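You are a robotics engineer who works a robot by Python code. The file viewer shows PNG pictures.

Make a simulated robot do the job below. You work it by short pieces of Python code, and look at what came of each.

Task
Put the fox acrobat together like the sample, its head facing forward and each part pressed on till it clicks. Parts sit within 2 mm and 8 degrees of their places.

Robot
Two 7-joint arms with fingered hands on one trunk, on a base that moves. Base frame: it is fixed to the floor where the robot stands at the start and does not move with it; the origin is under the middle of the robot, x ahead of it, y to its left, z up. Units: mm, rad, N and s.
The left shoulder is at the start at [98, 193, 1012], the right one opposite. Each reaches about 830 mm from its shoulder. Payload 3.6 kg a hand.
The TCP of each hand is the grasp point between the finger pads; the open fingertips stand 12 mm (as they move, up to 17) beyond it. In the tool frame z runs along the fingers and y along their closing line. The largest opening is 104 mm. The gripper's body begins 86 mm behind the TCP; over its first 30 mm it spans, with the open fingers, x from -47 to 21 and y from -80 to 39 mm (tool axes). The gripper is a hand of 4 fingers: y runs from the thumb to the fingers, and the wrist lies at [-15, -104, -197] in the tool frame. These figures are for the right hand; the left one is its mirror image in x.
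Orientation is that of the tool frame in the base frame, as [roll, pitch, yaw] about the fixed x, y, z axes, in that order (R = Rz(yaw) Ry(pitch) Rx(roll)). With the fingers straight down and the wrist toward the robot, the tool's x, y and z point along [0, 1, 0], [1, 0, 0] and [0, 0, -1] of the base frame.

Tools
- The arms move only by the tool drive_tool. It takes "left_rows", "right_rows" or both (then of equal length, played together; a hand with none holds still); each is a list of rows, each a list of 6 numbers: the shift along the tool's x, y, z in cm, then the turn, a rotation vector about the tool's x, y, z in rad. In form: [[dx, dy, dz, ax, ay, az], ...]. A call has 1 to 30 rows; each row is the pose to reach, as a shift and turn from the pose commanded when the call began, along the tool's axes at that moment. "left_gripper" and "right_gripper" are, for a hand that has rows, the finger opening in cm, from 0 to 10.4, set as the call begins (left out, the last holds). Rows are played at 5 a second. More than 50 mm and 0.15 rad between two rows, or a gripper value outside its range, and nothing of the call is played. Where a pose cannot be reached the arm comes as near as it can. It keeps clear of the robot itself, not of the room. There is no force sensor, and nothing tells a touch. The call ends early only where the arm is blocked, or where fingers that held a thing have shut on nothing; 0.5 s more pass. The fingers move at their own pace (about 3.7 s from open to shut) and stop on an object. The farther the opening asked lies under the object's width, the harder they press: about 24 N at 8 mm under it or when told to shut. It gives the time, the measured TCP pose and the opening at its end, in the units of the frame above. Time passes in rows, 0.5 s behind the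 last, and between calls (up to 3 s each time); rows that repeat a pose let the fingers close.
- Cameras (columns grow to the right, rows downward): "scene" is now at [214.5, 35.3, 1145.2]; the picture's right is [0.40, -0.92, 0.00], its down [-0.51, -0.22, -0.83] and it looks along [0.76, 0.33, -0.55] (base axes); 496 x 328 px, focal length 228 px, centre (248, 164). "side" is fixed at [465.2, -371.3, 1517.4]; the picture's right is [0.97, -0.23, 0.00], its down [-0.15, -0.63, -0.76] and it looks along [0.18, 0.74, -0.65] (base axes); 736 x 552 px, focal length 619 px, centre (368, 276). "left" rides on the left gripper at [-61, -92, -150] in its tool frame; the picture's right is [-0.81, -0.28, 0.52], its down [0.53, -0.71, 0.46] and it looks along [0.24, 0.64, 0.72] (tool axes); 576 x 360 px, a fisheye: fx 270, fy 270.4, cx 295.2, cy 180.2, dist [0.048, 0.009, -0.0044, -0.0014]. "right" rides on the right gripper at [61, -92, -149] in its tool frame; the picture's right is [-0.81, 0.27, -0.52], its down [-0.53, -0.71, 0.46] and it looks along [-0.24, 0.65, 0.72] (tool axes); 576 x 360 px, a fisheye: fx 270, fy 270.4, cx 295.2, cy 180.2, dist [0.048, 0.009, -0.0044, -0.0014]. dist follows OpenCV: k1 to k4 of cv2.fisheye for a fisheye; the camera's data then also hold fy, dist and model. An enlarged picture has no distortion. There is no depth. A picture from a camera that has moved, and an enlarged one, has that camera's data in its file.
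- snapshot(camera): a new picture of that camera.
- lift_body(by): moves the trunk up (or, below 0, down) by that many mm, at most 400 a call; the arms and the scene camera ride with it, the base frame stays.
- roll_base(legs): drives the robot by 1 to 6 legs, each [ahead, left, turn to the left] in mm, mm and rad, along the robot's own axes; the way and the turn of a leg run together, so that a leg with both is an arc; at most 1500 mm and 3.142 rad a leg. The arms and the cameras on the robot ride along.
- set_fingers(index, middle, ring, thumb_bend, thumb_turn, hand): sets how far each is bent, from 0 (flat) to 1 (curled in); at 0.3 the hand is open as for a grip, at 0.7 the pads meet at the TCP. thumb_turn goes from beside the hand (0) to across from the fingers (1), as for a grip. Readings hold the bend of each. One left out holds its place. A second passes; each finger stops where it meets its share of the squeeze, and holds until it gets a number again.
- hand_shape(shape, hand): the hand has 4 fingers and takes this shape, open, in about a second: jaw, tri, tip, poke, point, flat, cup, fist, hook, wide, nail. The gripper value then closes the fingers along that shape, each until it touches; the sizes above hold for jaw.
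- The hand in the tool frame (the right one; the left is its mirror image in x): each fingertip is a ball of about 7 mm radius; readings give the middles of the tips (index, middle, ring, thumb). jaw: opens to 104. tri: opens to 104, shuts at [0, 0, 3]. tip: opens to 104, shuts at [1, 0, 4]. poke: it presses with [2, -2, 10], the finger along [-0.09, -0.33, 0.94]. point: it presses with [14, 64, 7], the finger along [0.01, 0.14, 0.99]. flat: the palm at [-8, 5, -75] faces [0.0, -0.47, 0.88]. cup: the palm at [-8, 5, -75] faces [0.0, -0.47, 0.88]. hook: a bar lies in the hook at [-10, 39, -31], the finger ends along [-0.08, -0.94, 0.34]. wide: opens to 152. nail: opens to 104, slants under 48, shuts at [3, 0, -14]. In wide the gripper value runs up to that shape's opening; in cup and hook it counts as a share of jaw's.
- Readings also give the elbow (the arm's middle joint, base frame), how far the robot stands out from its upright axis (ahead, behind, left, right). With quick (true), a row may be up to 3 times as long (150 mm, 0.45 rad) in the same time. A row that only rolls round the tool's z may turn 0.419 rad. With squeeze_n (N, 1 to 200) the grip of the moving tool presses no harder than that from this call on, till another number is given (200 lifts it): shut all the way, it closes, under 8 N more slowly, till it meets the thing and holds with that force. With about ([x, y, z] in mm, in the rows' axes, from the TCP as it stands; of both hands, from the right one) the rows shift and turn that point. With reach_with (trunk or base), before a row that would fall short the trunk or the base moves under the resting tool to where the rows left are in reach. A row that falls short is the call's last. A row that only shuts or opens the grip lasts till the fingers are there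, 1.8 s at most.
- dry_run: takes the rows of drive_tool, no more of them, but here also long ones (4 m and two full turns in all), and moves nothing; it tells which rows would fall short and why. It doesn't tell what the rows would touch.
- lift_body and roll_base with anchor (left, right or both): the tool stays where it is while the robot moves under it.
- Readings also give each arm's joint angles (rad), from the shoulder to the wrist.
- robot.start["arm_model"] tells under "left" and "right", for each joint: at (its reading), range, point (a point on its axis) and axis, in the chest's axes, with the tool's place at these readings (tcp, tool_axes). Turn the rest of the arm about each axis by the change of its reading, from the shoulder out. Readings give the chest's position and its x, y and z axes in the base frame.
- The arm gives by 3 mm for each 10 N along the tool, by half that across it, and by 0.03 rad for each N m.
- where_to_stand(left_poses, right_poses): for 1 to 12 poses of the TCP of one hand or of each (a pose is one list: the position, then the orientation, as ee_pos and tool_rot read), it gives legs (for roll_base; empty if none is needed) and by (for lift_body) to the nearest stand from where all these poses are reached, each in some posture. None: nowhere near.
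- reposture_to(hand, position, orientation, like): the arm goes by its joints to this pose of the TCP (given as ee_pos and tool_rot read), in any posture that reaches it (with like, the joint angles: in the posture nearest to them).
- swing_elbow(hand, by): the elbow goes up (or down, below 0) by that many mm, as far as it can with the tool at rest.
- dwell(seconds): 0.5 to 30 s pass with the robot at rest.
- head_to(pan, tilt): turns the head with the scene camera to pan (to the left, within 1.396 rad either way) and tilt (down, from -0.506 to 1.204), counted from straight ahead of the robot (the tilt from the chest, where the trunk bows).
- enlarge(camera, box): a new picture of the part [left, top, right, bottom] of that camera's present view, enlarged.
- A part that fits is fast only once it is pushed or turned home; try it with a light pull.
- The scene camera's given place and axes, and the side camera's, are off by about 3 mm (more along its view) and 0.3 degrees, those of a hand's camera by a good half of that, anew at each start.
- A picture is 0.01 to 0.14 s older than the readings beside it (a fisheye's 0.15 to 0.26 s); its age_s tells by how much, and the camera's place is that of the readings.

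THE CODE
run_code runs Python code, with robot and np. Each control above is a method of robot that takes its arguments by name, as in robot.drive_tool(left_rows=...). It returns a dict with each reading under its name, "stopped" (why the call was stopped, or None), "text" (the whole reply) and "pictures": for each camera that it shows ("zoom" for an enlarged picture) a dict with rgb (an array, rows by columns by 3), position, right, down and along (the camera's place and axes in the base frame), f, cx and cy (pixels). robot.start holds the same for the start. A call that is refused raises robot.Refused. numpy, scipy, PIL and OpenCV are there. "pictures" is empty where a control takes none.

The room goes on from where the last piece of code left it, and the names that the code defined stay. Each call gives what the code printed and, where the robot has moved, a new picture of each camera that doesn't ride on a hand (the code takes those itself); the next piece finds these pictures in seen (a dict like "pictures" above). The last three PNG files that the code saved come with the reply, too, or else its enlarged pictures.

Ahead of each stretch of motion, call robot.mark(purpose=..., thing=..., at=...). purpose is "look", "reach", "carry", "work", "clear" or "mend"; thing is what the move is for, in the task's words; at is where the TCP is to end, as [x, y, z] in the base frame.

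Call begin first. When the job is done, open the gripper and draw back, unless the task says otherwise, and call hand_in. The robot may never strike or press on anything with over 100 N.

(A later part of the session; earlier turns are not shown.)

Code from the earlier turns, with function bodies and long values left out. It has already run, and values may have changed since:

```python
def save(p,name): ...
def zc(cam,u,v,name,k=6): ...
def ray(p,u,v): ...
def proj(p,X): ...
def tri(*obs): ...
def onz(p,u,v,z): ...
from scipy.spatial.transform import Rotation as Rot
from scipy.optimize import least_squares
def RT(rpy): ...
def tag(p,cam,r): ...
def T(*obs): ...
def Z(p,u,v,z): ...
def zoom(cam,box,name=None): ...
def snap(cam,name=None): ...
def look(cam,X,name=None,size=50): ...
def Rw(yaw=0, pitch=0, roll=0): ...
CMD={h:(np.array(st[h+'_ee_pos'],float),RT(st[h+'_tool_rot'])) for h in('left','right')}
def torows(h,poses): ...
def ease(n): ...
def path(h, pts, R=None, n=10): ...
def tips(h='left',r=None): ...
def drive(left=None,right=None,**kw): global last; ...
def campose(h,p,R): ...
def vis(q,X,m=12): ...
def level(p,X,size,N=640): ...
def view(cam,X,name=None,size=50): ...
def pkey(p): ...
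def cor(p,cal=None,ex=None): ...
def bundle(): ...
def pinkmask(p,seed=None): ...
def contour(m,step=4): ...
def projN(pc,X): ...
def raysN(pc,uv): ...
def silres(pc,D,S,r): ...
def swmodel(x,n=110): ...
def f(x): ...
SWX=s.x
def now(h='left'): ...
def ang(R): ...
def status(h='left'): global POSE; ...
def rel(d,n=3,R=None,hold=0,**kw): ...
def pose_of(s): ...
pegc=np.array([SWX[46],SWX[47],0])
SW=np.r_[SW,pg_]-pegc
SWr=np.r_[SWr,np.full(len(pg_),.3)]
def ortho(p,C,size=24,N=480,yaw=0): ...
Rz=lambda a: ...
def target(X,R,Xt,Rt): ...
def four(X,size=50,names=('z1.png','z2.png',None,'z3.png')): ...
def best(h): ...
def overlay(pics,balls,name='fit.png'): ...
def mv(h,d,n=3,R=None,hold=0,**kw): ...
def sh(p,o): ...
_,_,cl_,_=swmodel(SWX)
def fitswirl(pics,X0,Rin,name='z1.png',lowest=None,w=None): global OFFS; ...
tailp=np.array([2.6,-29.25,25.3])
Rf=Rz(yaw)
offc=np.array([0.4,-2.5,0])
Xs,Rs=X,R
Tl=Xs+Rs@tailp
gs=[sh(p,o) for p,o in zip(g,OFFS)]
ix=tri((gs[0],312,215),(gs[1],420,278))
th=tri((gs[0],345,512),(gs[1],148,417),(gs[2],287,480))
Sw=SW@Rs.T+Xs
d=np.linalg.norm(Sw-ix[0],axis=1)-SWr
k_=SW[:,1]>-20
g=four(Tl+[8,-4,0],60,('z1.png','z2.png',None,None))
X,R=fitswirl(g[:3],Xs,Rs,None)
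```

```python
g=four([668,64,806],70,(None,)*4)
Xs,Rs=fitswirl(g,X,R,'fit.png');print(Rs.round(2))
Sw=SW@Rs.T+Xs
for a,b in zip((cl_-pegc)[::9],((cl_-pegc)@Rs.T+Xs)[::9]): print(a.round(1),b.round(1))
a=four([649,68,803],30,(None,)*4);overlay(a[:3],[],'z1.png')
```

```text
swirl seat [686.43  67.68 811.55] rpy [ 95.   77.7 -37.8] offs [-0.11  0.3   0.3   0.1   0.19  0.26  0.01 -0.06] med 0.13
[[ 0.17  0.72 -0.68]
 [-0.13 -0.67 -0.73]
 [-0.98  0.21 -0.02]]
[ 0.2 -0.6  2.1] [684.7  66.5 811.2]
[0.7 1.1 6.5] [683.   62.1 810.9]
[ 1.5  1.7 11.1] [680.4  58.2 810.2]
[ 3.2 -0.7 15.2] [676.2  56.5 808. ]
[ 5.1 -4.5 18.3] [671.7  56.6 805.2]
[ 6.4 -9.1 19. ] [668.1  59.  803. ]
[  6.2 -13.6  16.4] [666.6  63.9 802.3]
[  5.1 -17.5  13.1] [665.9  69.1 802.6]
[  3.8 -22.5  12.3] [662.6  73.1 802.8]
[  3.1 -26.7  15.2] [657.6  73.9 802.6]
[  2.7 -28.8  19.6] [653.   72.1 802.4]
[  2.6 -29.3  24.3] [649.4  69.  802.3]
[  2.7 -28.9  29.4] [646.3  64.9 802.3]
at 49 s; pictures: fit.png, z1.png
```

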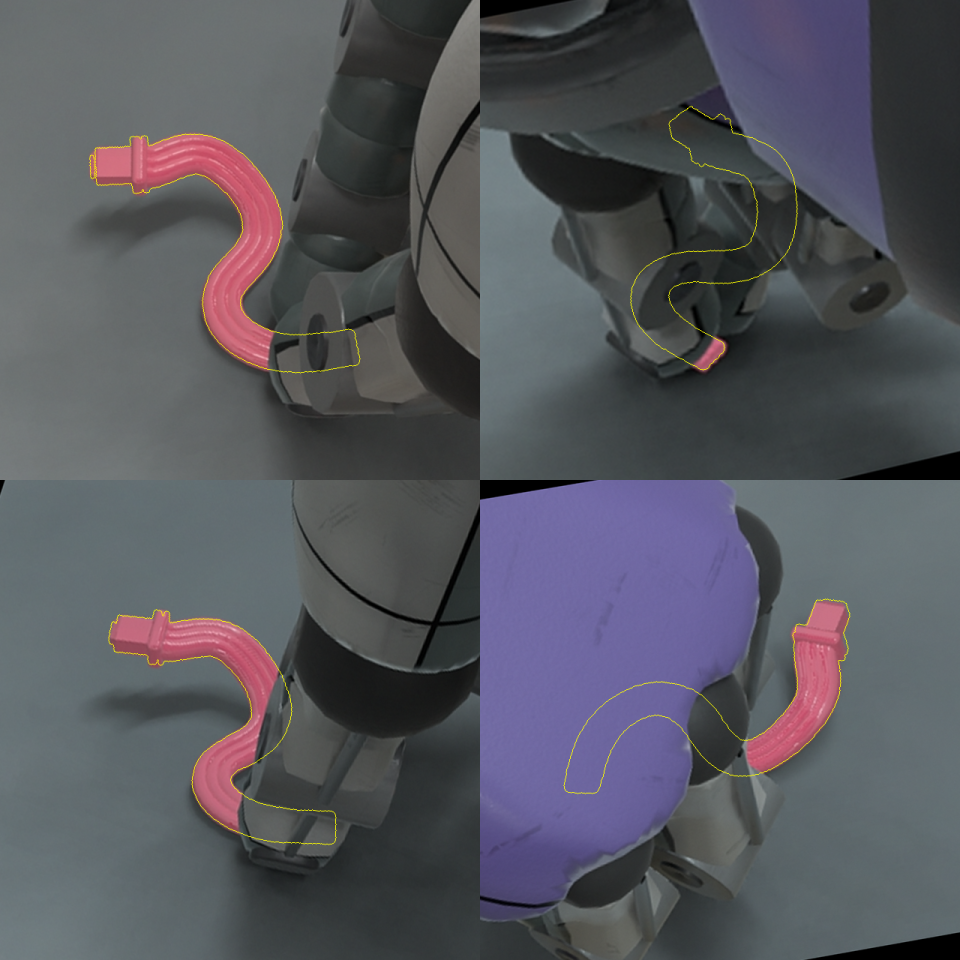

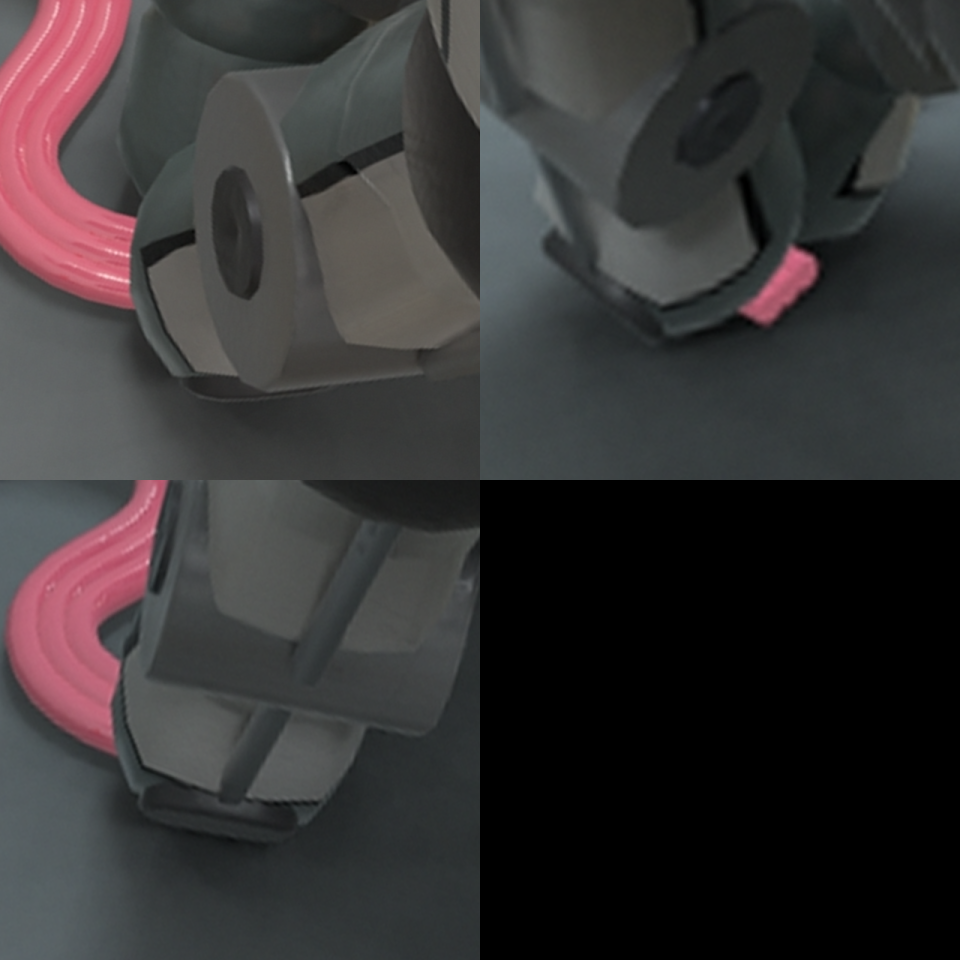

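```python
p0,Rc=CMD['right']
robot.mark(purpose='mend',thing='pink swirl',at=(p0+[0,0,14]).round(1).tolist())
ps=[(p0+[0,0,z],Rc) for z in(0,0.2,0.4,0.6,0.9,1.3,1.8,2.5,3.5,5,7.5,10.5,13,14)]
drive(right=ps,right_gripper=0,squeeze_n=5)
g=four([660,64,815],70,('z1.png','z2.png',None,None))
X,R=fitswirl(g,Xs+[0,0,10],Rs,None)
```

```text
t 52.3 stopped None right pos [649.3  68.3 825. ] (end [647.0, 69.8, 826.2] ) cmd [646.5  69.4 825.4] rpy [ 19.25   0.04 -49.27] cmd [ 19.     0.   -49.11] open 0.2 tip [0.69, 0.97, 0.99, 0.7, 1.0]
  tips tool [[2.2, 5.7, 4.1], [-1.3, -5.8, 2.7]] world [[655.6, 66.2, 821.8], [645.3, 72.5, 822.0]] chest [81.1, -0.6, 1024.3]
swirl seat [687.74  65.66 810.1 ] rpy [-104.2   76.2  117.1] offs [-1.08  1.34  2.97  1.03  0.8   3.27 -0.01 -0.59] med 0.708
at 52 s; pictures: scene, side, z1.png, z2.png
```

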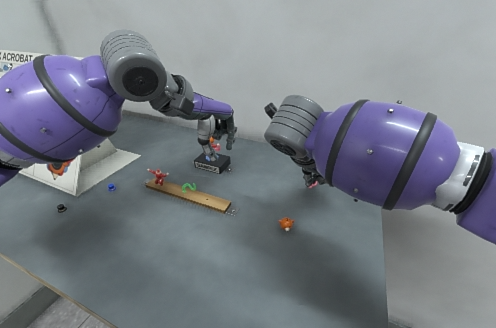

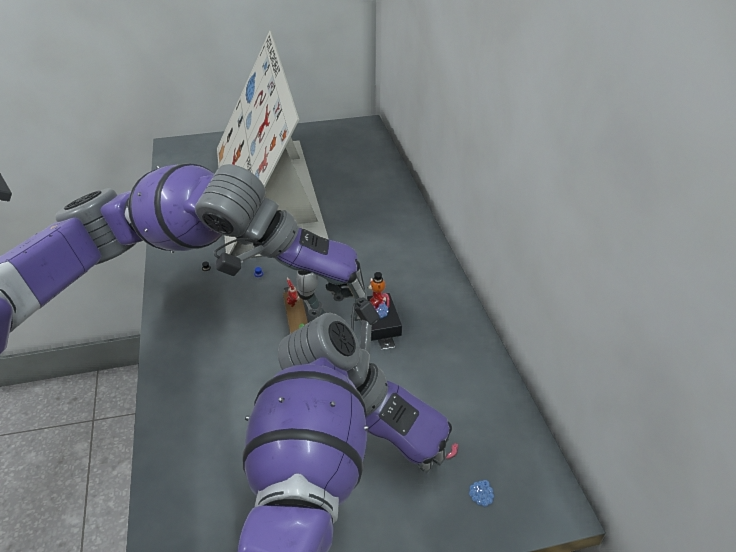

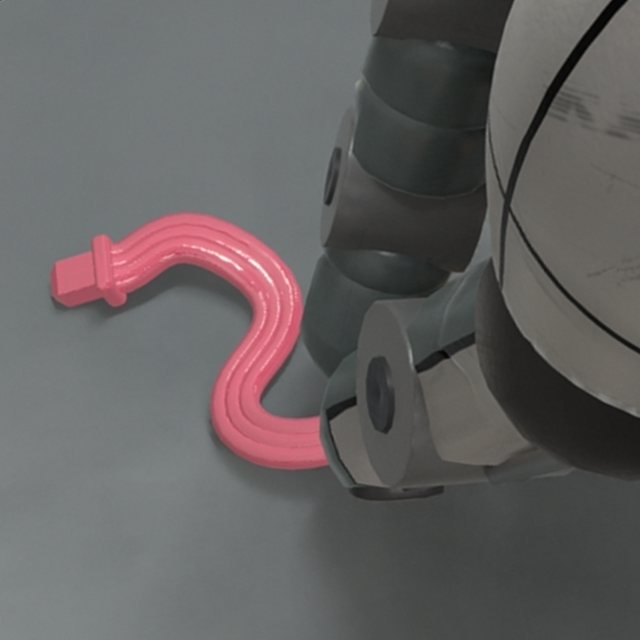

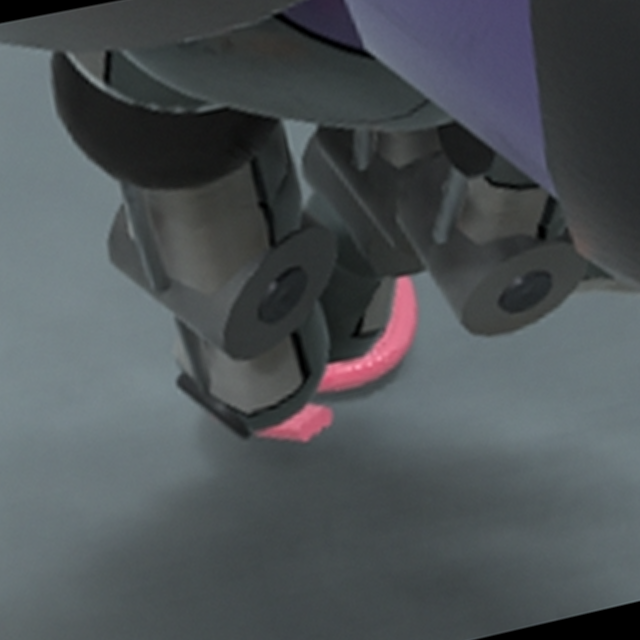

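```python
robot.mark(purpose='mend',thing='pink swirl',at=[654,73,796])
last=robot.hand_shape(shape='nail',hand='right');status('right')
g=four([666,64,806],70,(None,)*4)
Xs,Rs=fitswirl(g,np.array([687,65,803.3]),Rot.from_euler('xyz',[-2,72.4,-136],degrees=True).as_matrix(),None,lowest=800.4)
Xs,Rs=fitswirl(g,Xs,Rs,'fit.png',lowest=800.4);print(Rs.round(2))
_,_,cl_,dl_=swmodel(SWX);cl_=cl_-pegc
for i in range(84,104,3):
    t=Rs@dl_[i];print(i,cl_[i].round(1),(Xs+Rs@cl_[i]).round(1),'yaw',(np.degrees(np.arctan2(t[1],t[0]))+90+180)%360-180)
for yw in(-55,-65,-75): print(yw,robot.dry_run(right_rows=torows('right',path('right',[[654,73,796]],Rw(yw),6)))['text'].split('\n')[0],(np.array([654,73,796])+Rw(yw)@[61,-92,-149]).round(),(np.array([654,73,796])+Rw(yw)@[-15,-104,-197]).round())
p,R=CMD['left'];print('left cam',p+R@[-61,-92,-149],'wrist',p+R@[15,-104,-197])
```

```text
t 53.2 stopped None right pos [649.3  68.4 824.8] (end [647.1, 69.9, 826.0] ) cmd [646.5  69.4 825.4] rpy [ 19.25   0.01 -49.27] cmd [ 19.     0.   -49.11] open 97.4 nail [0.33, 0.93, 0.95, 0.32, 0.97]
  tips tool [[-0.2, 54.3, 4.2], [0.2, -56.6, 2.5]] world [[685.6, 28.0, 820.8], [613.1, 111.9, 822.5]] chest [81.1, -0.6, 1024.3]
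swirl seat [686.31  71.48 803.52] rpy [  -1.8   72.1 -131.2] offs [-0.96 -2.46  2.81 -0.87  0.6  -1.92 -0.53 -0.55] med 0.109
swirl seat [685.72  73.28 803.5 ] rpy [  -3.5   72.6 -132.2] offs [-0.22 -3.79  4.48 -1.19  1.66 -2.84 -0.77 -1.01] med 0.104
[[-0.2   0.78 -0.59]
 [-0.22 -0.63 -0.75]
 [-0.95 -0.02  0.3 ]]
84 [  2.9 -27.6  16.6] [653.8  77.6 806.2] yaw -70.4120298666692
87 [  2.8 -28.3  18.1] [652.4  77.  806.7] yaw -61.99535058973274
90 [  2.7 -28.8  19.6] [651.1  76.2 807.3] yaw -54.029714166505755
93 [  2.7 -29.1  21.1] [649.9  75.2 807.8] yaw -47.05284053633608
96 [  2.6 -29.3  22.7] [648.9  74.1 808.3] yaw -41.388420603915904
99 [  2.6 -29.3  24.3] [647.9  73.  808.8] yaw -37.136473287312754
102 [  2.6 -29.2  26. ] [647.   71.7 809.3] yaw -34.25165292335282
-55 every row is in reach [651. 183. 945.] [582. 150. 993.]
-65 right hand would fall short: row 6 (row 6: the arm is stretched; short by 5.0 mm and 0.07 rad; the last pose is in reach with the trunk moved by -150.0 mm; with reach_with the robot looks for a place from which the rows are in reach) [670. 182. 945.] [596. 161. 993.]
-75 right hand would fall short: row 5, 6 (row 5: joint 2 at its end (1 is at the shoulder); short by 7.0 mm and 0.105 rad; no clear posture reaches the last pose from here; it does with the base 100.0 mm ahead and 0.0 to the left; it does with the tool turned by [0.454, -0.262, 0.0] rad about the base axes; with reach_with the robot looks for a place from which the rows are in reach) [689. 178. 945.] [613. 170. 993.]
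left cam [ 446.18148903  220.02522302 1039.74601695] wrist [ 447.92074758  298.2401798  1085.60880704]
at 53 s; pictures: scene, side, fit.png
```

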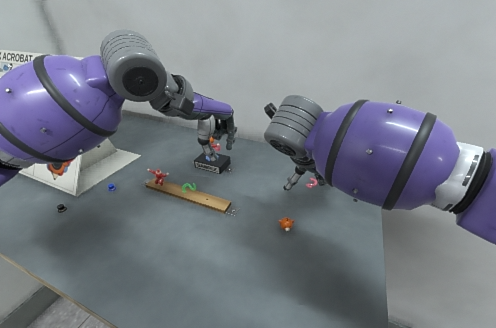

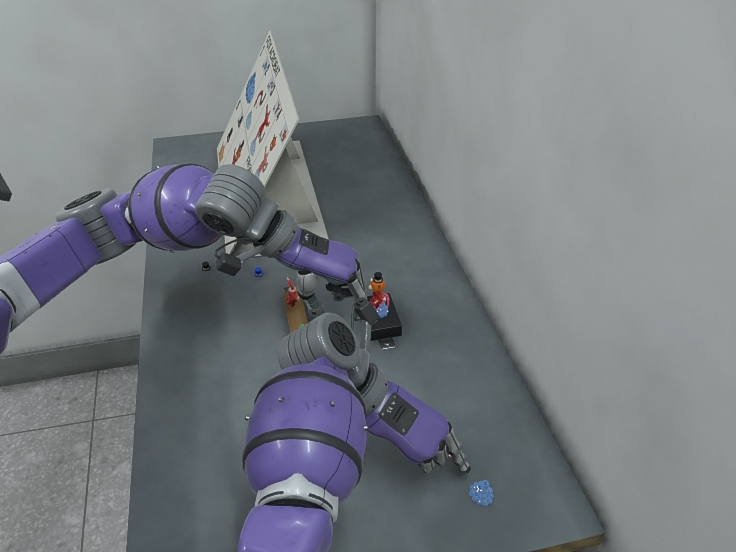

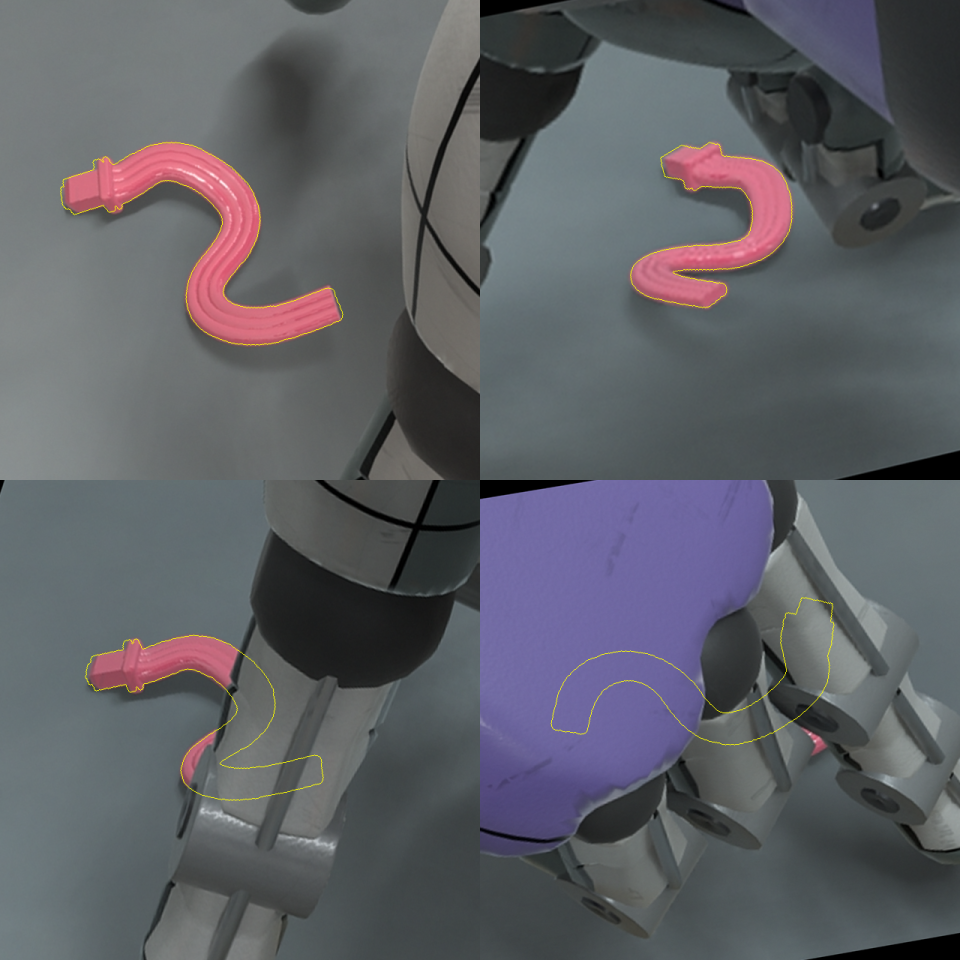

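```python
Xs,Rs=fitswirl(g[:3],Xs+[1,-4,0],Rs,None,lowest=800.4)
i=90;Tl=Xs+Rs@cl_[i];print(Tl)
yaw=-53;Rf=Rz(yaw);Rh=Rw(yaw,0,3)
ph=np.r_[Tl[:2],823]-Rh@np.array([2,0,-14.5])-offc
robot.mark(purpose='mend',thing='pink swirl',at=(ph-[0,0,13]).round(1).tolist())
rs=path('right',[ph+[0,0,18],ph],Rh,16);ls=path('left',[[535,310,915]],Rw(-20,-10),10);ls+=[ls[-1]]*6
print(robot.dry_run(right_rows=torows('right',rs),left_rows=torows('left',ls))['text'].split('\n')[0])
print([round(float(p[2]),1) for p,_ in rs])
```

```text
swirl seat [688.41  69.17 803.5 ] rpy [  -2.6   72.4 -131.6] offs [-0.96  0.32  0.28  0.27 -0.1   0.14] med 0.078
[653.78190472  72.19040647 807.22534977]
every row is in reach
[825.4, 825.4, 825.2, 824.6, 823.6, 822.2, 820.5, 818.7, 816.9, 815.1, 813.5, 811.9, 810.6, 809.6, 808.8, 808.4]
at 53 s; pictures: scene, side
```

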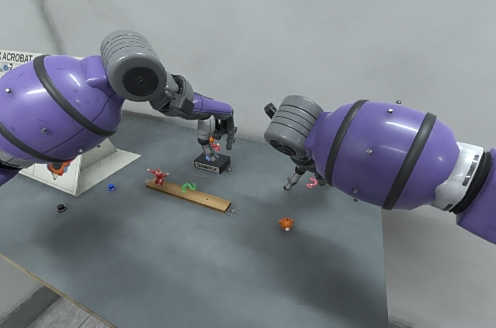

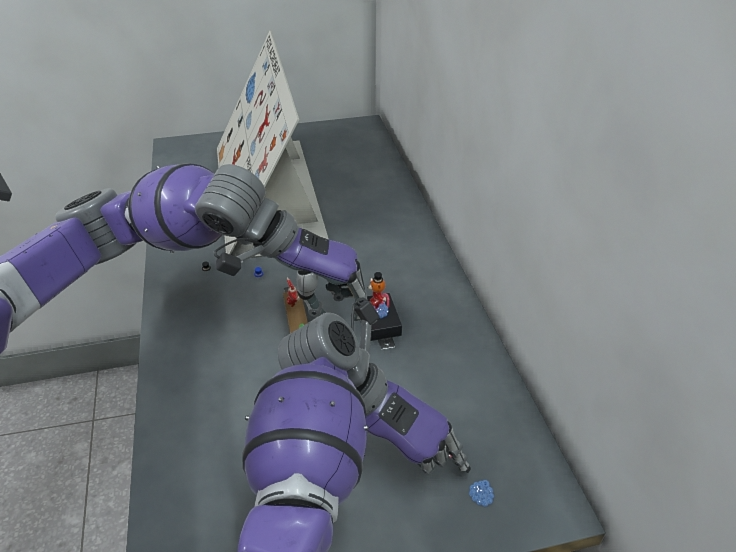

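```python
zs=[825.4]*6+[825,824.5,823.5,822,820,817.5,814.5,811.5,809.3,ph[2]]
rs=[(np.r_[p[:2],z],R) for (p,R),z in zip(rs,zs)]
drive(left=ls,right=rs,right_gripper=1.5)
g=four(Tl+[4,-4,8],70,('z1.png','z2.png','z3.png',None))
X,R=fitswirl(g,Xs,Rs,None,lowest=800.4)
```

```text
t 57.1 stopped None left pos [535.3 310.2 914.8] (end [535.9, 310.5, 915.3] ) cmd [535. 310. 915.] rpy [ -0.06  -9.95 -19.84] cmd [  0. -10. -20.] open 29.3 tip [0.58, 0.93, 0.95, 0.59, 1.0]
  tips tool [[0.0, 22.3, 4.0], [0.2, -23.1, 2.8]] world [[556.6, 302.5, 914.8], [514.4, 317.9, 908.1]] chest [81.1, -0.5, 1024.3]
t 57.1 stopped None right pos [654.7  73.9 807.8] (end [654.5, 74.2, 808.4] ) cmd [652.4  73.9 808.4] rpy [  3.26   0.17 -53.05] cmd [  3.   0. -53.] open 15.6 nail [0.73, 0.93, 0.95, 0.5, 1.0]
  tips tool [[3.5, 15.1, -14.2], [2.2, -14.9, -15.0]] world [[665.9, 63.4, 822.1], [646.8, 86.6, 822.9]] chest [81.1, -0.5, 1024.3]
swirl seat [686.88  66.49 803.52] rpy [  -1.2   71.9 -130.7] offs [-2.45  3.31 -2.   -0.86 -3.07  2.78  0.09  0.91] med 0.092
at 57 s; pictures: scene, side, z1.png, z2.png, z3.png
```

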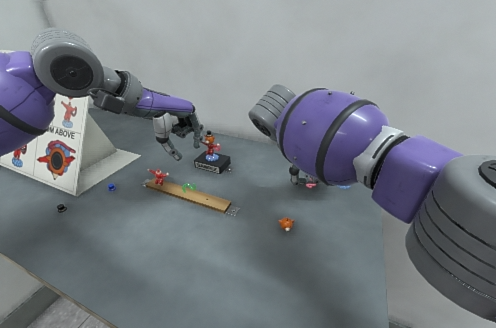

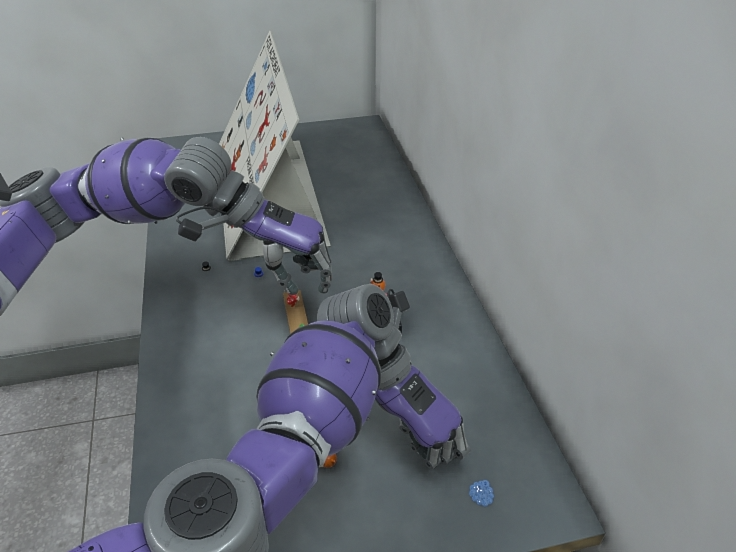

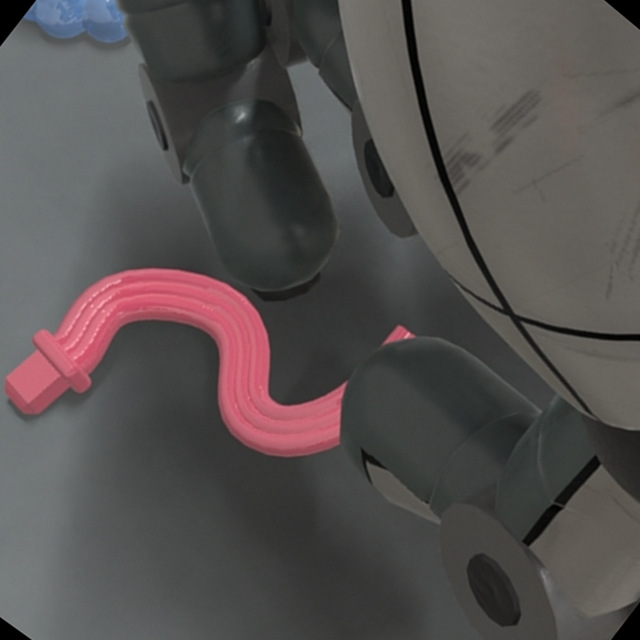

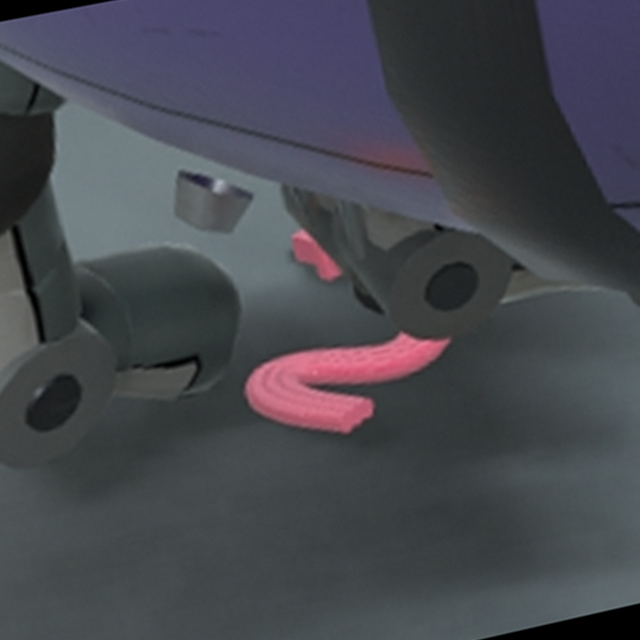

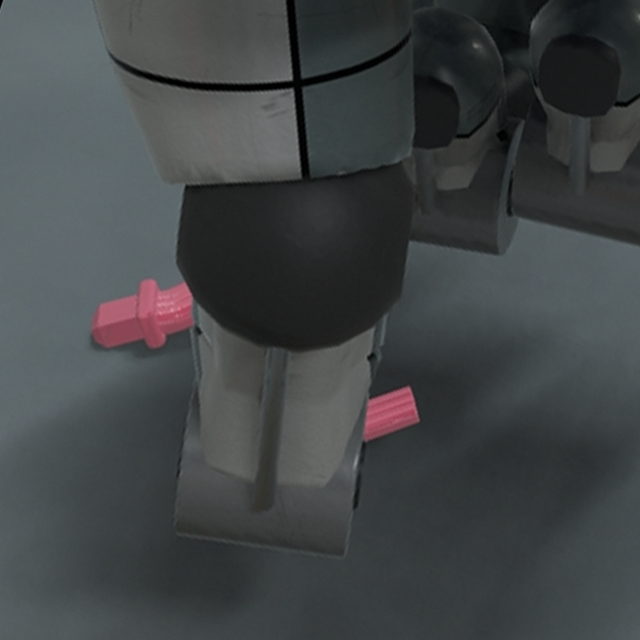

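```python
Xs,Rs=fitswirl(g[:3],Xs,Rs,None,lowest=800.4);Tl=Xs+Rs@cl_[90]
gs=[sh(p,o) for p,o in zip(g,OFFS)]
th=tri((gs[0],422,418),(gs[1],168,318));print(th)
ix=onz(gs[0],274,228,th[0][2]-0.5);print(ix,Tl)
print('along/across/up: index',Rf.T@(ix-Tl),'thumb',Rf.T@(th[0]-Tl))
print('index nail',Rf.T@(onz(gs[0],288,297,ix[2]-7.5)-Tl))
p,R=best('right');ft=p+np.array(last['right_fingertips'])[[0,3]]@R.T
print('readings',Rf.T@(ft[0]-Tl),Rf.T@(ft[1]-Tl))
```

```text
swirl seat [688.1   69.22 803.52] rpy [  -1.2   71.8 -130.7] offs [-0.82  1.33  0.64 -0.02 -0.22  2.29] med 0.093
(array([644.3,  84.1, 824.7]), [0.0, 0.0])
[663.   61.7 824.2] [653.5021637   72.57292972 807.21815935]
along/across/up: index [14.39944835  1.04181689 16.98184065] thumb [-14.74392801  -0.41201063  17.48184065]
index nail [10.64018467  1.37035394  9.48184065]
readings [14.612552    4.44041021 15.2030365 ] [-15.38634145   3.12431701  16.01807667]
at 57 s; pictures: none, as the robot has not moved
```

```python
mv('right',Rf@np.array([-0.3,-0.9,-14.0]),6,right_gripper=1.15)
g=four(Tl+[4,-4,0],60,('z1.png','z2.png','z3.png',None))
X,R=fitswirl(g[:3],Xs,Rs,None,lowest=800.4)
```

```text
t 58.7 stopped None right pos [653.5  73.6 794.3] (end [654.0, 72.0, 794.5] ) cmd [651.5  73.6 794.4] rpy [  3.27   0.2  -53.  ] cmd [  3.   0. -53.] open 12.2 nail [0.73, 0.93, 0.95, 0.5, 1.0]
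  tips tool [[3.1, 13.4, -13.3], [1.9, -14.6, -14.6]] world [[663.4, 64.3, 807.7], [645.5, 85.9, 809.1]] chest [81.3, -0.5, 1024.3]
swirl seat [690.08  75.79 806.12] rpy [ 22.7  79.5 -97.8] offs [ 1.42 -1.43 -1.57 -2.41  5.57 -0.58] med 0.302
at 59 s; pictures: scene, side, z1.png, z2.png, z3.png
```

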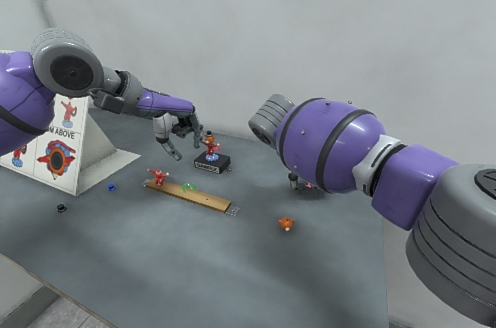

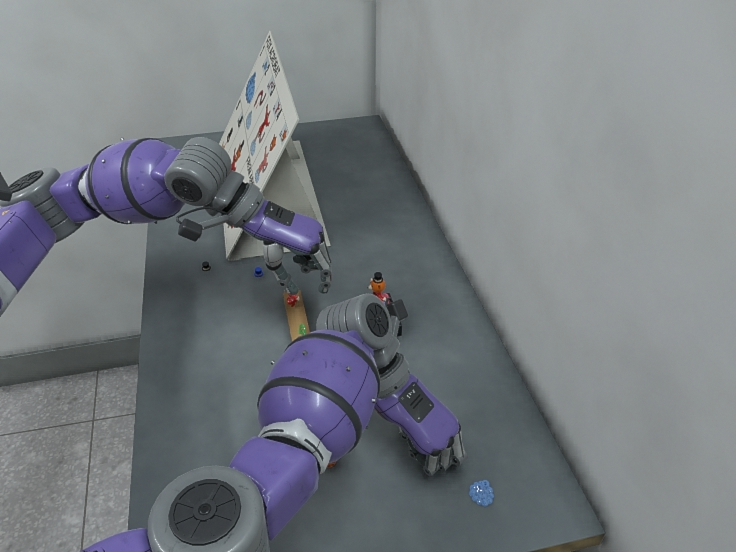

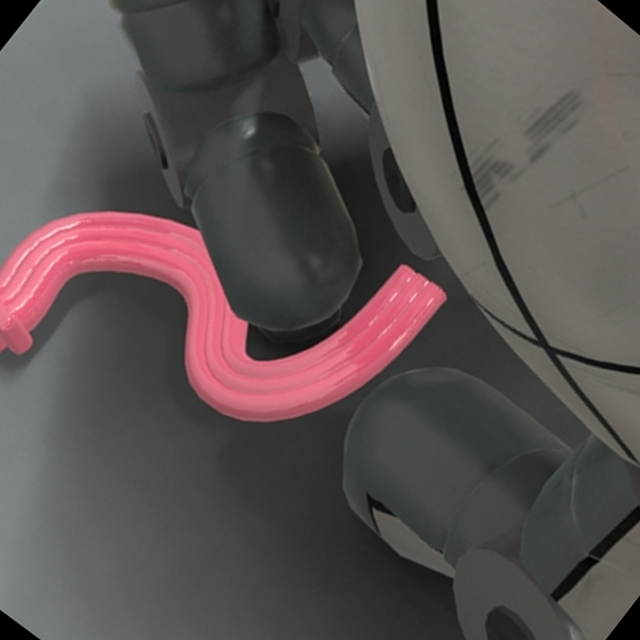

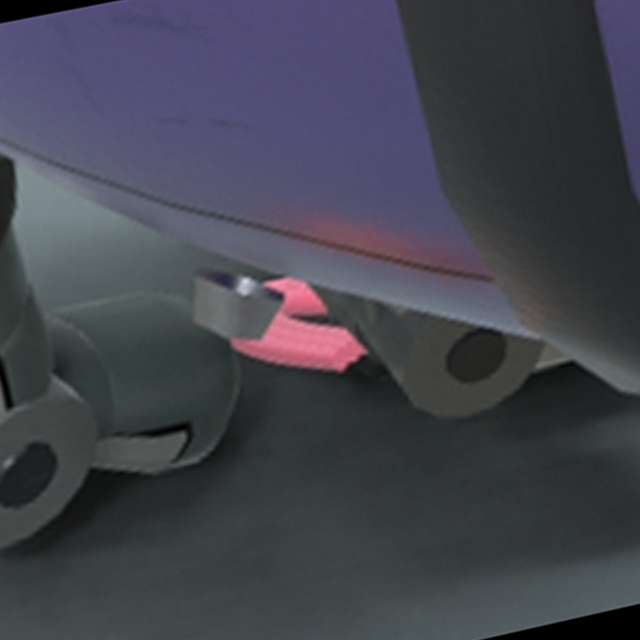

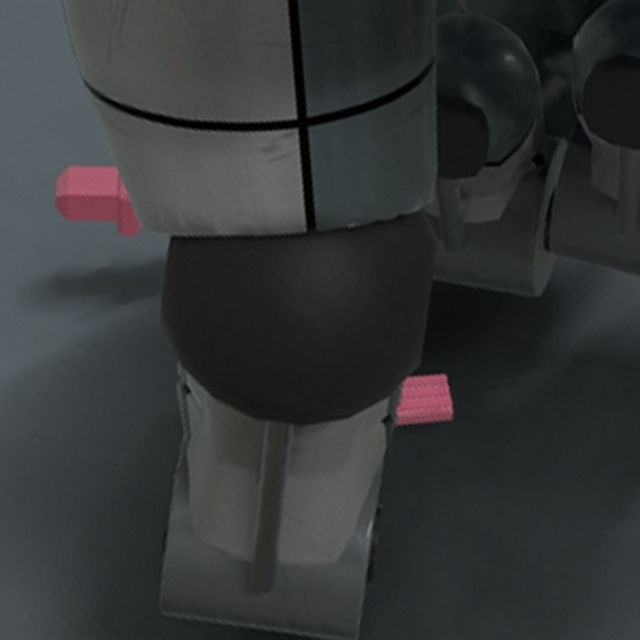

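```python
g=four([668,70,806],70,(None,)*4)
Rin=Rz(6)@Rot.from_euler('xyz',[95,77.7,-37.8],degrees=True).as_matrix();X=np.r_[Tl[:2],802.4]-Rin@cl_[90]
X,R=fitswirl([g[0],g[2]],X,Rin,None,lowest=800.4);X,R=fitswirl(g[:3],X,R,'fit.png',lowest=800.4);print(R.round(2))
gs=[sh(p,o) for p,o in zip(g,OFFS)]
p,Rr=best('right');ft=p+np.array(last['right_fingertips'])[[0,3]]@Rr.T
print('ribbon',X+R@cl_[90],X+R@cl_[109],'readings',Rf.T@(ft[0]-X-R@cl_[90]),Rf.T@(ft[1]-X-R@cl_[90]))
```

```text
swirl seat [686.61  74.58 808.85] rpy [ 65.5  80.  -49.5] offs [-1.51  0.56  1.49  0.89] med 0.383
swirl seat [689.46  77.52 808.61] rpy [ 63.3  81.3 -52. ] offs [ 1.96 -1.21 -1.58 -3.13  6.23  0.84] med 0.412
[[ 0.09  0.9  -0.43]
 [-0.12 -0.42 -0.9 ]
 [-0.99  0.14  0.07]]
ribbon [655.39828343  71.67160383 803.35326499] [650.89860188  62.24874732 804.12518675] readings [11.5326594   1.6858823   4.46530168] [-16.46272847   0.4126593    5.79464793]
at 59 s; pictures: fit.png
```

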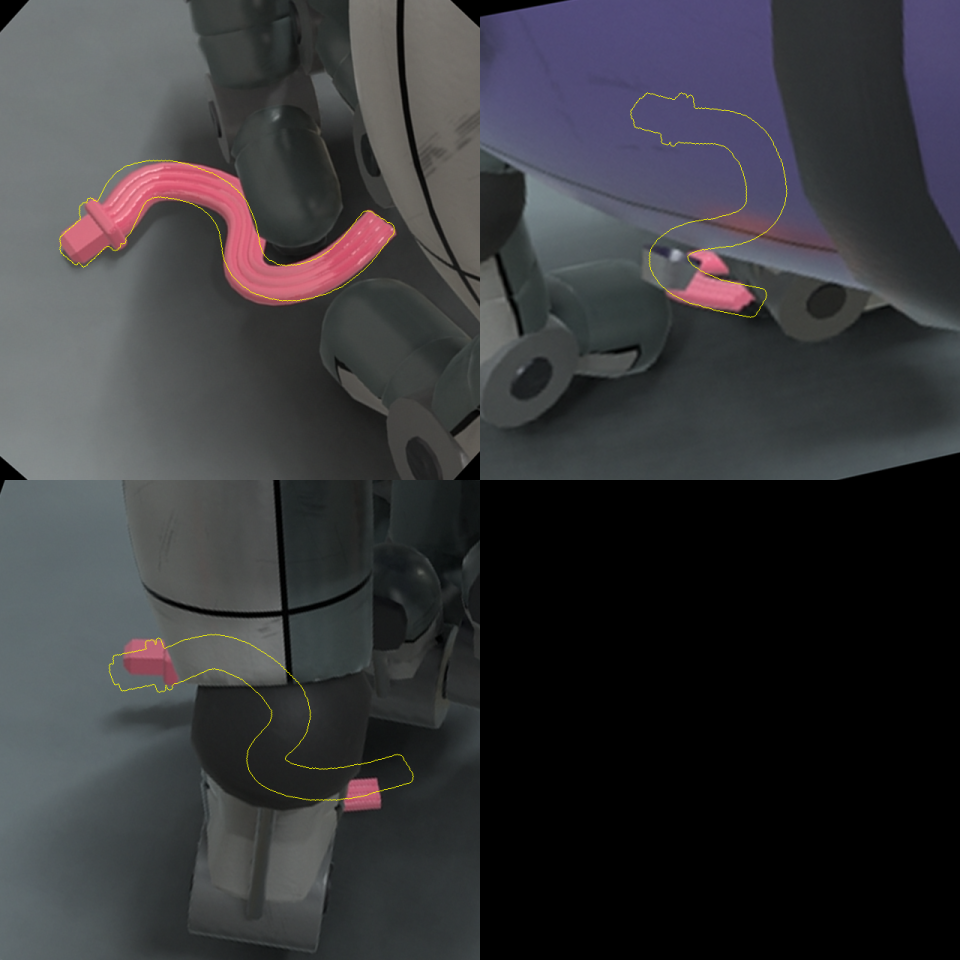

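```python
k=4/3
pt=T((g[0],72*k,250*k),(g[2],127*k,176*k));te=T((g[0],379*k,221*k),(g[1],270*k,300*k),(g[2],378*k,313*k));print(pt,te,np.linalg.norm(pt[0]-te[0]))
res=[]
for e in[(0,0),(0,12),(0,22),(10,15),(-10,15),(-10,25)]:
    R1_=Rin@Rot.from_euler('xy',e,degrees=True).as_matrix();X1=te[0]-R1_@cl_[109]
    X1,R1_=fitswirl([g[0]],X1,R1_,None,lowest=800.4)
    X1,R1_=fitswirl(g[:3],X1,R1_,None,lowest=800.4);res.append((np.abs(OFFS).sum(),X1,R1_))
res.sort(key=lambda a:a[0]);X,R=fitswirl(g[:3],res[0][1],res[0][2],'fit.png',lowest=800.4);print(R.round(2))
for i in range(0,110,9): print(cl_[i].round(1),(X+R@cl_[i]).round(1))
```

```text
(array([691.1,  75.1, 805.8]), [2.4, 2.4]) (array([647.7,  63.7, 806.8]), [1.9, 3.3, 4.8]) 44.88340450545166
swirl seat [688.73  75.71 815.49] rpy [ 61.3  49.5 -64.4] offs [-0.  0.] med 0.393
swirl seat [683.35  79.09 817.38] rpy [ 60.8  37.8 -57.7] offs [-2.46  1.41  0.35 -0.21  2.07  2.91] med 0.621
swirl seat [690.98  71.31 809.  ] rpy [ 42.4  58.1 -85.9] offs [-0.  0.] med 0.414
swirl seat [690.23  76.75 806.7 ] rpy [ 31.   80.2 -88. ] offs [ 1.83 -1.5  -1.7  -2.6   5.75 -0.57] med 0.314
swirl seat [689.51  76.55 813.3 ] rpy [ 49.9  36.9 -75.4] offs [ 0. -0.] med 0.27
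swirl seat [690.18  77.82 806.49] rpy [ 29.5  79.4 -87.5] offs [ 1.6  -1.77 -1.76 -2.48  5.8  -0.6 ] med 0.344
swirl seat [689.24  74.69 812.82] rpy [ 50.6  44.6 -75.3] offs [ 0. -0.] med 0.289
swirl seat [690.12  77.52 808.41] rpy [ 58.4  79.4 -56.8] offs [ 2.28 -0.96 -1.27 -2.65  4.63  0.31] med 0.43
swirl seat [685.17  79.19 814.72] rpy [ 81.7  67.1 -28.1] offs [-0.  0.] med 0.623
swirl seat [688.53  78.   810.69] rpy [ 87.   77.6 -24.7] offs [ 2.03 -0.65 -0.86 -2.75  4.12  2.2 ] med 0.568
swirl seat [679.87  81.   826.63] rpy [107.2  52.8  -1.1] offs [ 0. -0.] med 0.571
swirl seat [684.15  81.   818.64] rpy [ 82.   57.5 -26.6] offs [ 0.65  0.14  0.53 -0.96 -0.41  3.89] med 0.767
swirl seat [686.48  78.35 814.03] rpy [ 80.8  68.5 -29.7] offs [ 0.79  0.42 -0.25 -1.81  2.76  2.36] med 0.664
[[ 0.32  0.88 -0.36]
 [-0.18 -0.32 -0.93]
 [-0.93  0.36  0.06]]
[ 0.2 -0.6  2.1] [685.3  76.6 813.7]
[0.7 1.1 6.5] [685.4  71.8 814.1]
[ 1.5  1.7 11.1] [684.5  67.2 813.9]
[ 3.2 -0.7 15.2] [681.4  63.8 811.7]
[ 5.1 -4.5 18.3] [677.6  61.8 808.7]
[ 6.4 -9.1 19. ] [673.7  62.4 805.8]
[  6.2 -13.6  16.4] [670.6  66.3 804.3]
[  5.1 -17.5  13.1] [668.   70.8 803.7]
[  3.8 -22.5  12.3] [663.5  73.3 803. ]
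[  3.1 -26.7  15.2] [658.6  72.1 802.4]
[  2.7 -28.8  19.6] [655.   68.8 802.2]
[  2.6 -29.3  24.3] [652.9  64.5 802.4]
[  2.7 -28.9  29.4] [651.4  59.6 802.8]
at 59 s; pictures: fit.png
```

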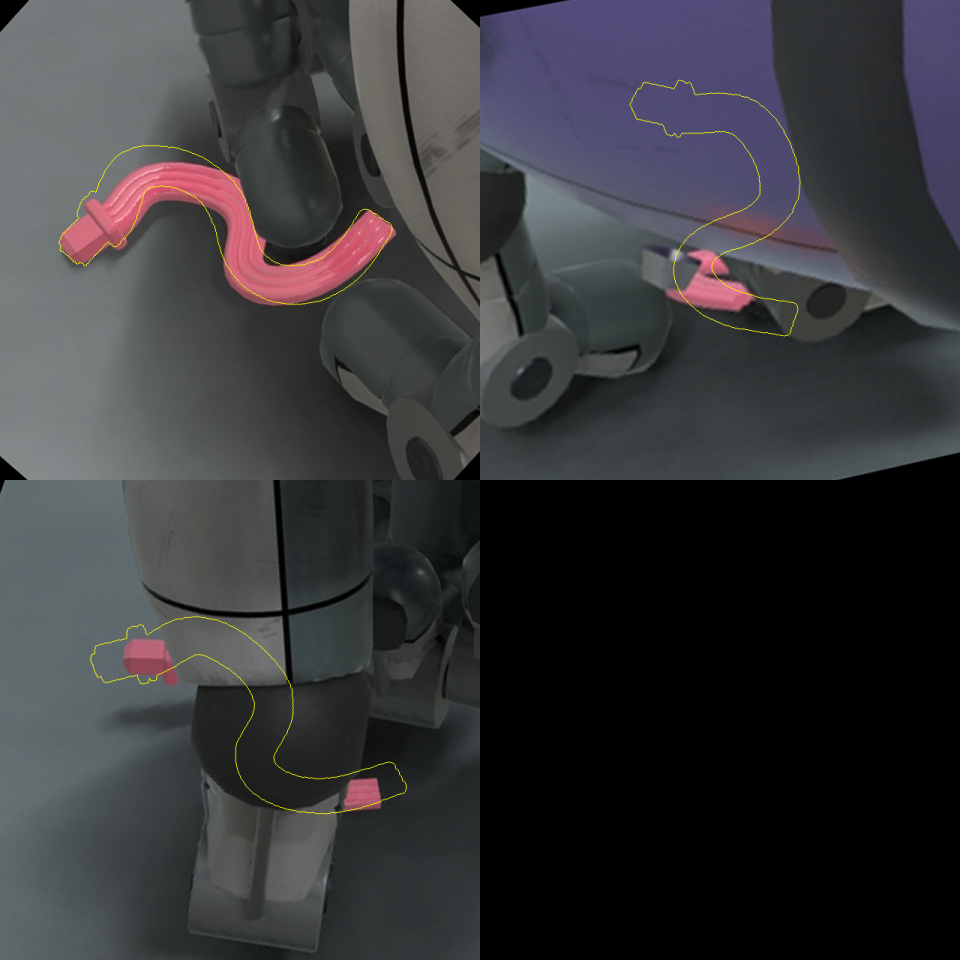

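```python
print([p.get('age_s') for p in g])
pc=cor(g[0]);uv=contour(pinkmask(g[0]),6);D=raysN(pc,uv);cen=cl_[60]
out=[]
for e in[(0,0),(0,15),(0,-15),(0,30),(-15,0),(-15,20),(15,20)]:
    R1_=Rs@Rot.from_euler('zy',e,degrees=True).as_matrix();c0=Xs+Rs@cen
    f=lambda x:np.r_[silres(pc,D,(SW[::2]-cen)@(Rot.from_rotvec(x[3:]/30).as_matrix()@R1_).T+c0+x[:3],SWr[::2]),x[2]*.3]
    x=np.zeros(6)
    for fs in(3,1,.3): s=least_squares(f,x,loss='soft_l1',f_scale=fs,max_nfev=25);x=s.x
    R2=Rot.from_rotvec(x[3:]/30).as_matrix()@R1_;X2=c0+x[:3]-R2@cen
    out.append((s.cost,X2,R2));print(e,round(s.cost,2),X2.round(1),R2[2].round(2))
out.sort(key=lambda a:a[0]);_,X,R=out[0]
for i in range(0,110,9): print(cl_[i].round(1),(X+R@cl_[i]).round(1))
overlay(g[:3],[(X+R@c,.3) for c in SW[:440:3]]+[(X-6*R[:,2],1)])
```

```text
[0.177, 0.104, 0.237, 0.098]
(0, 0) 3.65 [688.9  74.1 806.2] [-0.96 -0.08  0.26]
(0, 15) 3.65 [688.9  74.  806.2] [-0.96 -0.08  0.26]
(0, -15) 3.65 [688.9  74.  806.2] [-0.96 -0.08  0.26]
(0, 30) 3.66 [689.   74.  805.9] [-0.96 -0.07  0.27]
(-15, 0) 3.66 [689.   74.  805.9] [-0.96 -0.07  0.27]
(-15, 20) 3.66 [689.   74.  805.9] [-0.96 -0.07  0.27]
(15, 20) 3.66 [689.   74.  805.9] [-0.96 -0.07  0.27]
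[ 0.2 -0.6  2.1] [687.2  72.8 806.6]
[0.7 1.1 6.5] [685.8  68.3 807.1]
[ 1.5  1.7 11.1] [683.5  64.3 807.5]
[ 3.2 -0.7 15.2] [678.8  62.2 807.2]
[ 5.1 -4.5 18.3] [673.7  61.9 806.4]
[ 6.4 -9.1 19. ] [669.3  64.  805.8]
[  6.2 -13.6  16.4] [667.3  68.8 805.7]
[  5.1 -17.5  13.1] [666.4  74.  806.2]
[  3.8 -22.5  12.3] [663.2  77.8 807.6]
[  3.1 -26.7  15.2] [658.5  78.3 809.4]
[  2.7 -28.8  19.6] [654.3  76.2 811.1]
[  2.6 -29.3  24.3] [651.3  72.9 812.5]
[  2.7 -28.9  29.4] [648.6  68.7 813.8]
at 59 s; pictures: fit.png
```

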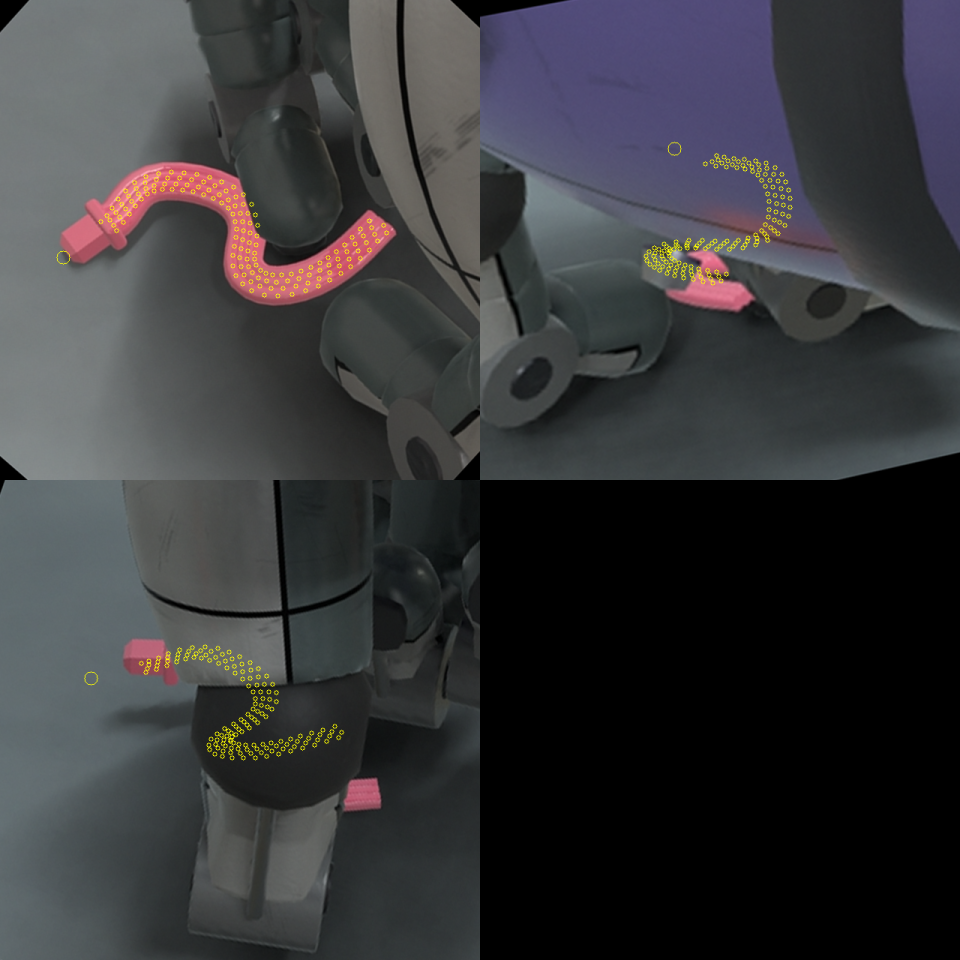

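```python
last=robot.dwell(seconds=0.6);status('right')
g=four([668,70,806],70,(None,)*4)
X,R=fitswirl(g[:3],X-[0,2,3],R,None,lowest=800.4);X,R=fitswirl(g[:3],X,R,'fit.png',lowest=800.4);print(R.round(2))
```

```text
t 59.4 stopped None right pos [653.3  73.6 794.7] (end [654.0, 71.9, 794.8] ) cmd [651.5  73.6 794.4] rpy [  3.26   0.24 -52.99] cmd [  3.   0. -53.] open 12.2 nail [0.73, 0.93, 0.95, 0.5, 1.0]
  tips tool [[3.1, 13.4, -13.3], [1.9, -14.6, -14.6]] world [[663.3, 64.3, 808.1], [645.4, 85.8, 809.4]] chest [81.1, -0.6, 1024.3]
swirl seat [689.66  71.43 803.57] rpy [   3.    71.5 -124.6] offs [-0.61  0.32  0.25 -0.34  0.51  2.16] med 0.106
swirl seat [689.69  71.45 803.58] rpy [   3.5   71.4 -124. ] offs [-0.58  0.32  0.24 -0.36  0.53  2.16] med 0.11
[[-0.18  0.79 -0.58]
 [-0.26 -0.61 -0.75]
 [-0.95  0.02  0.32]]
at 59 s; pictures: scene, side, fit.png
```

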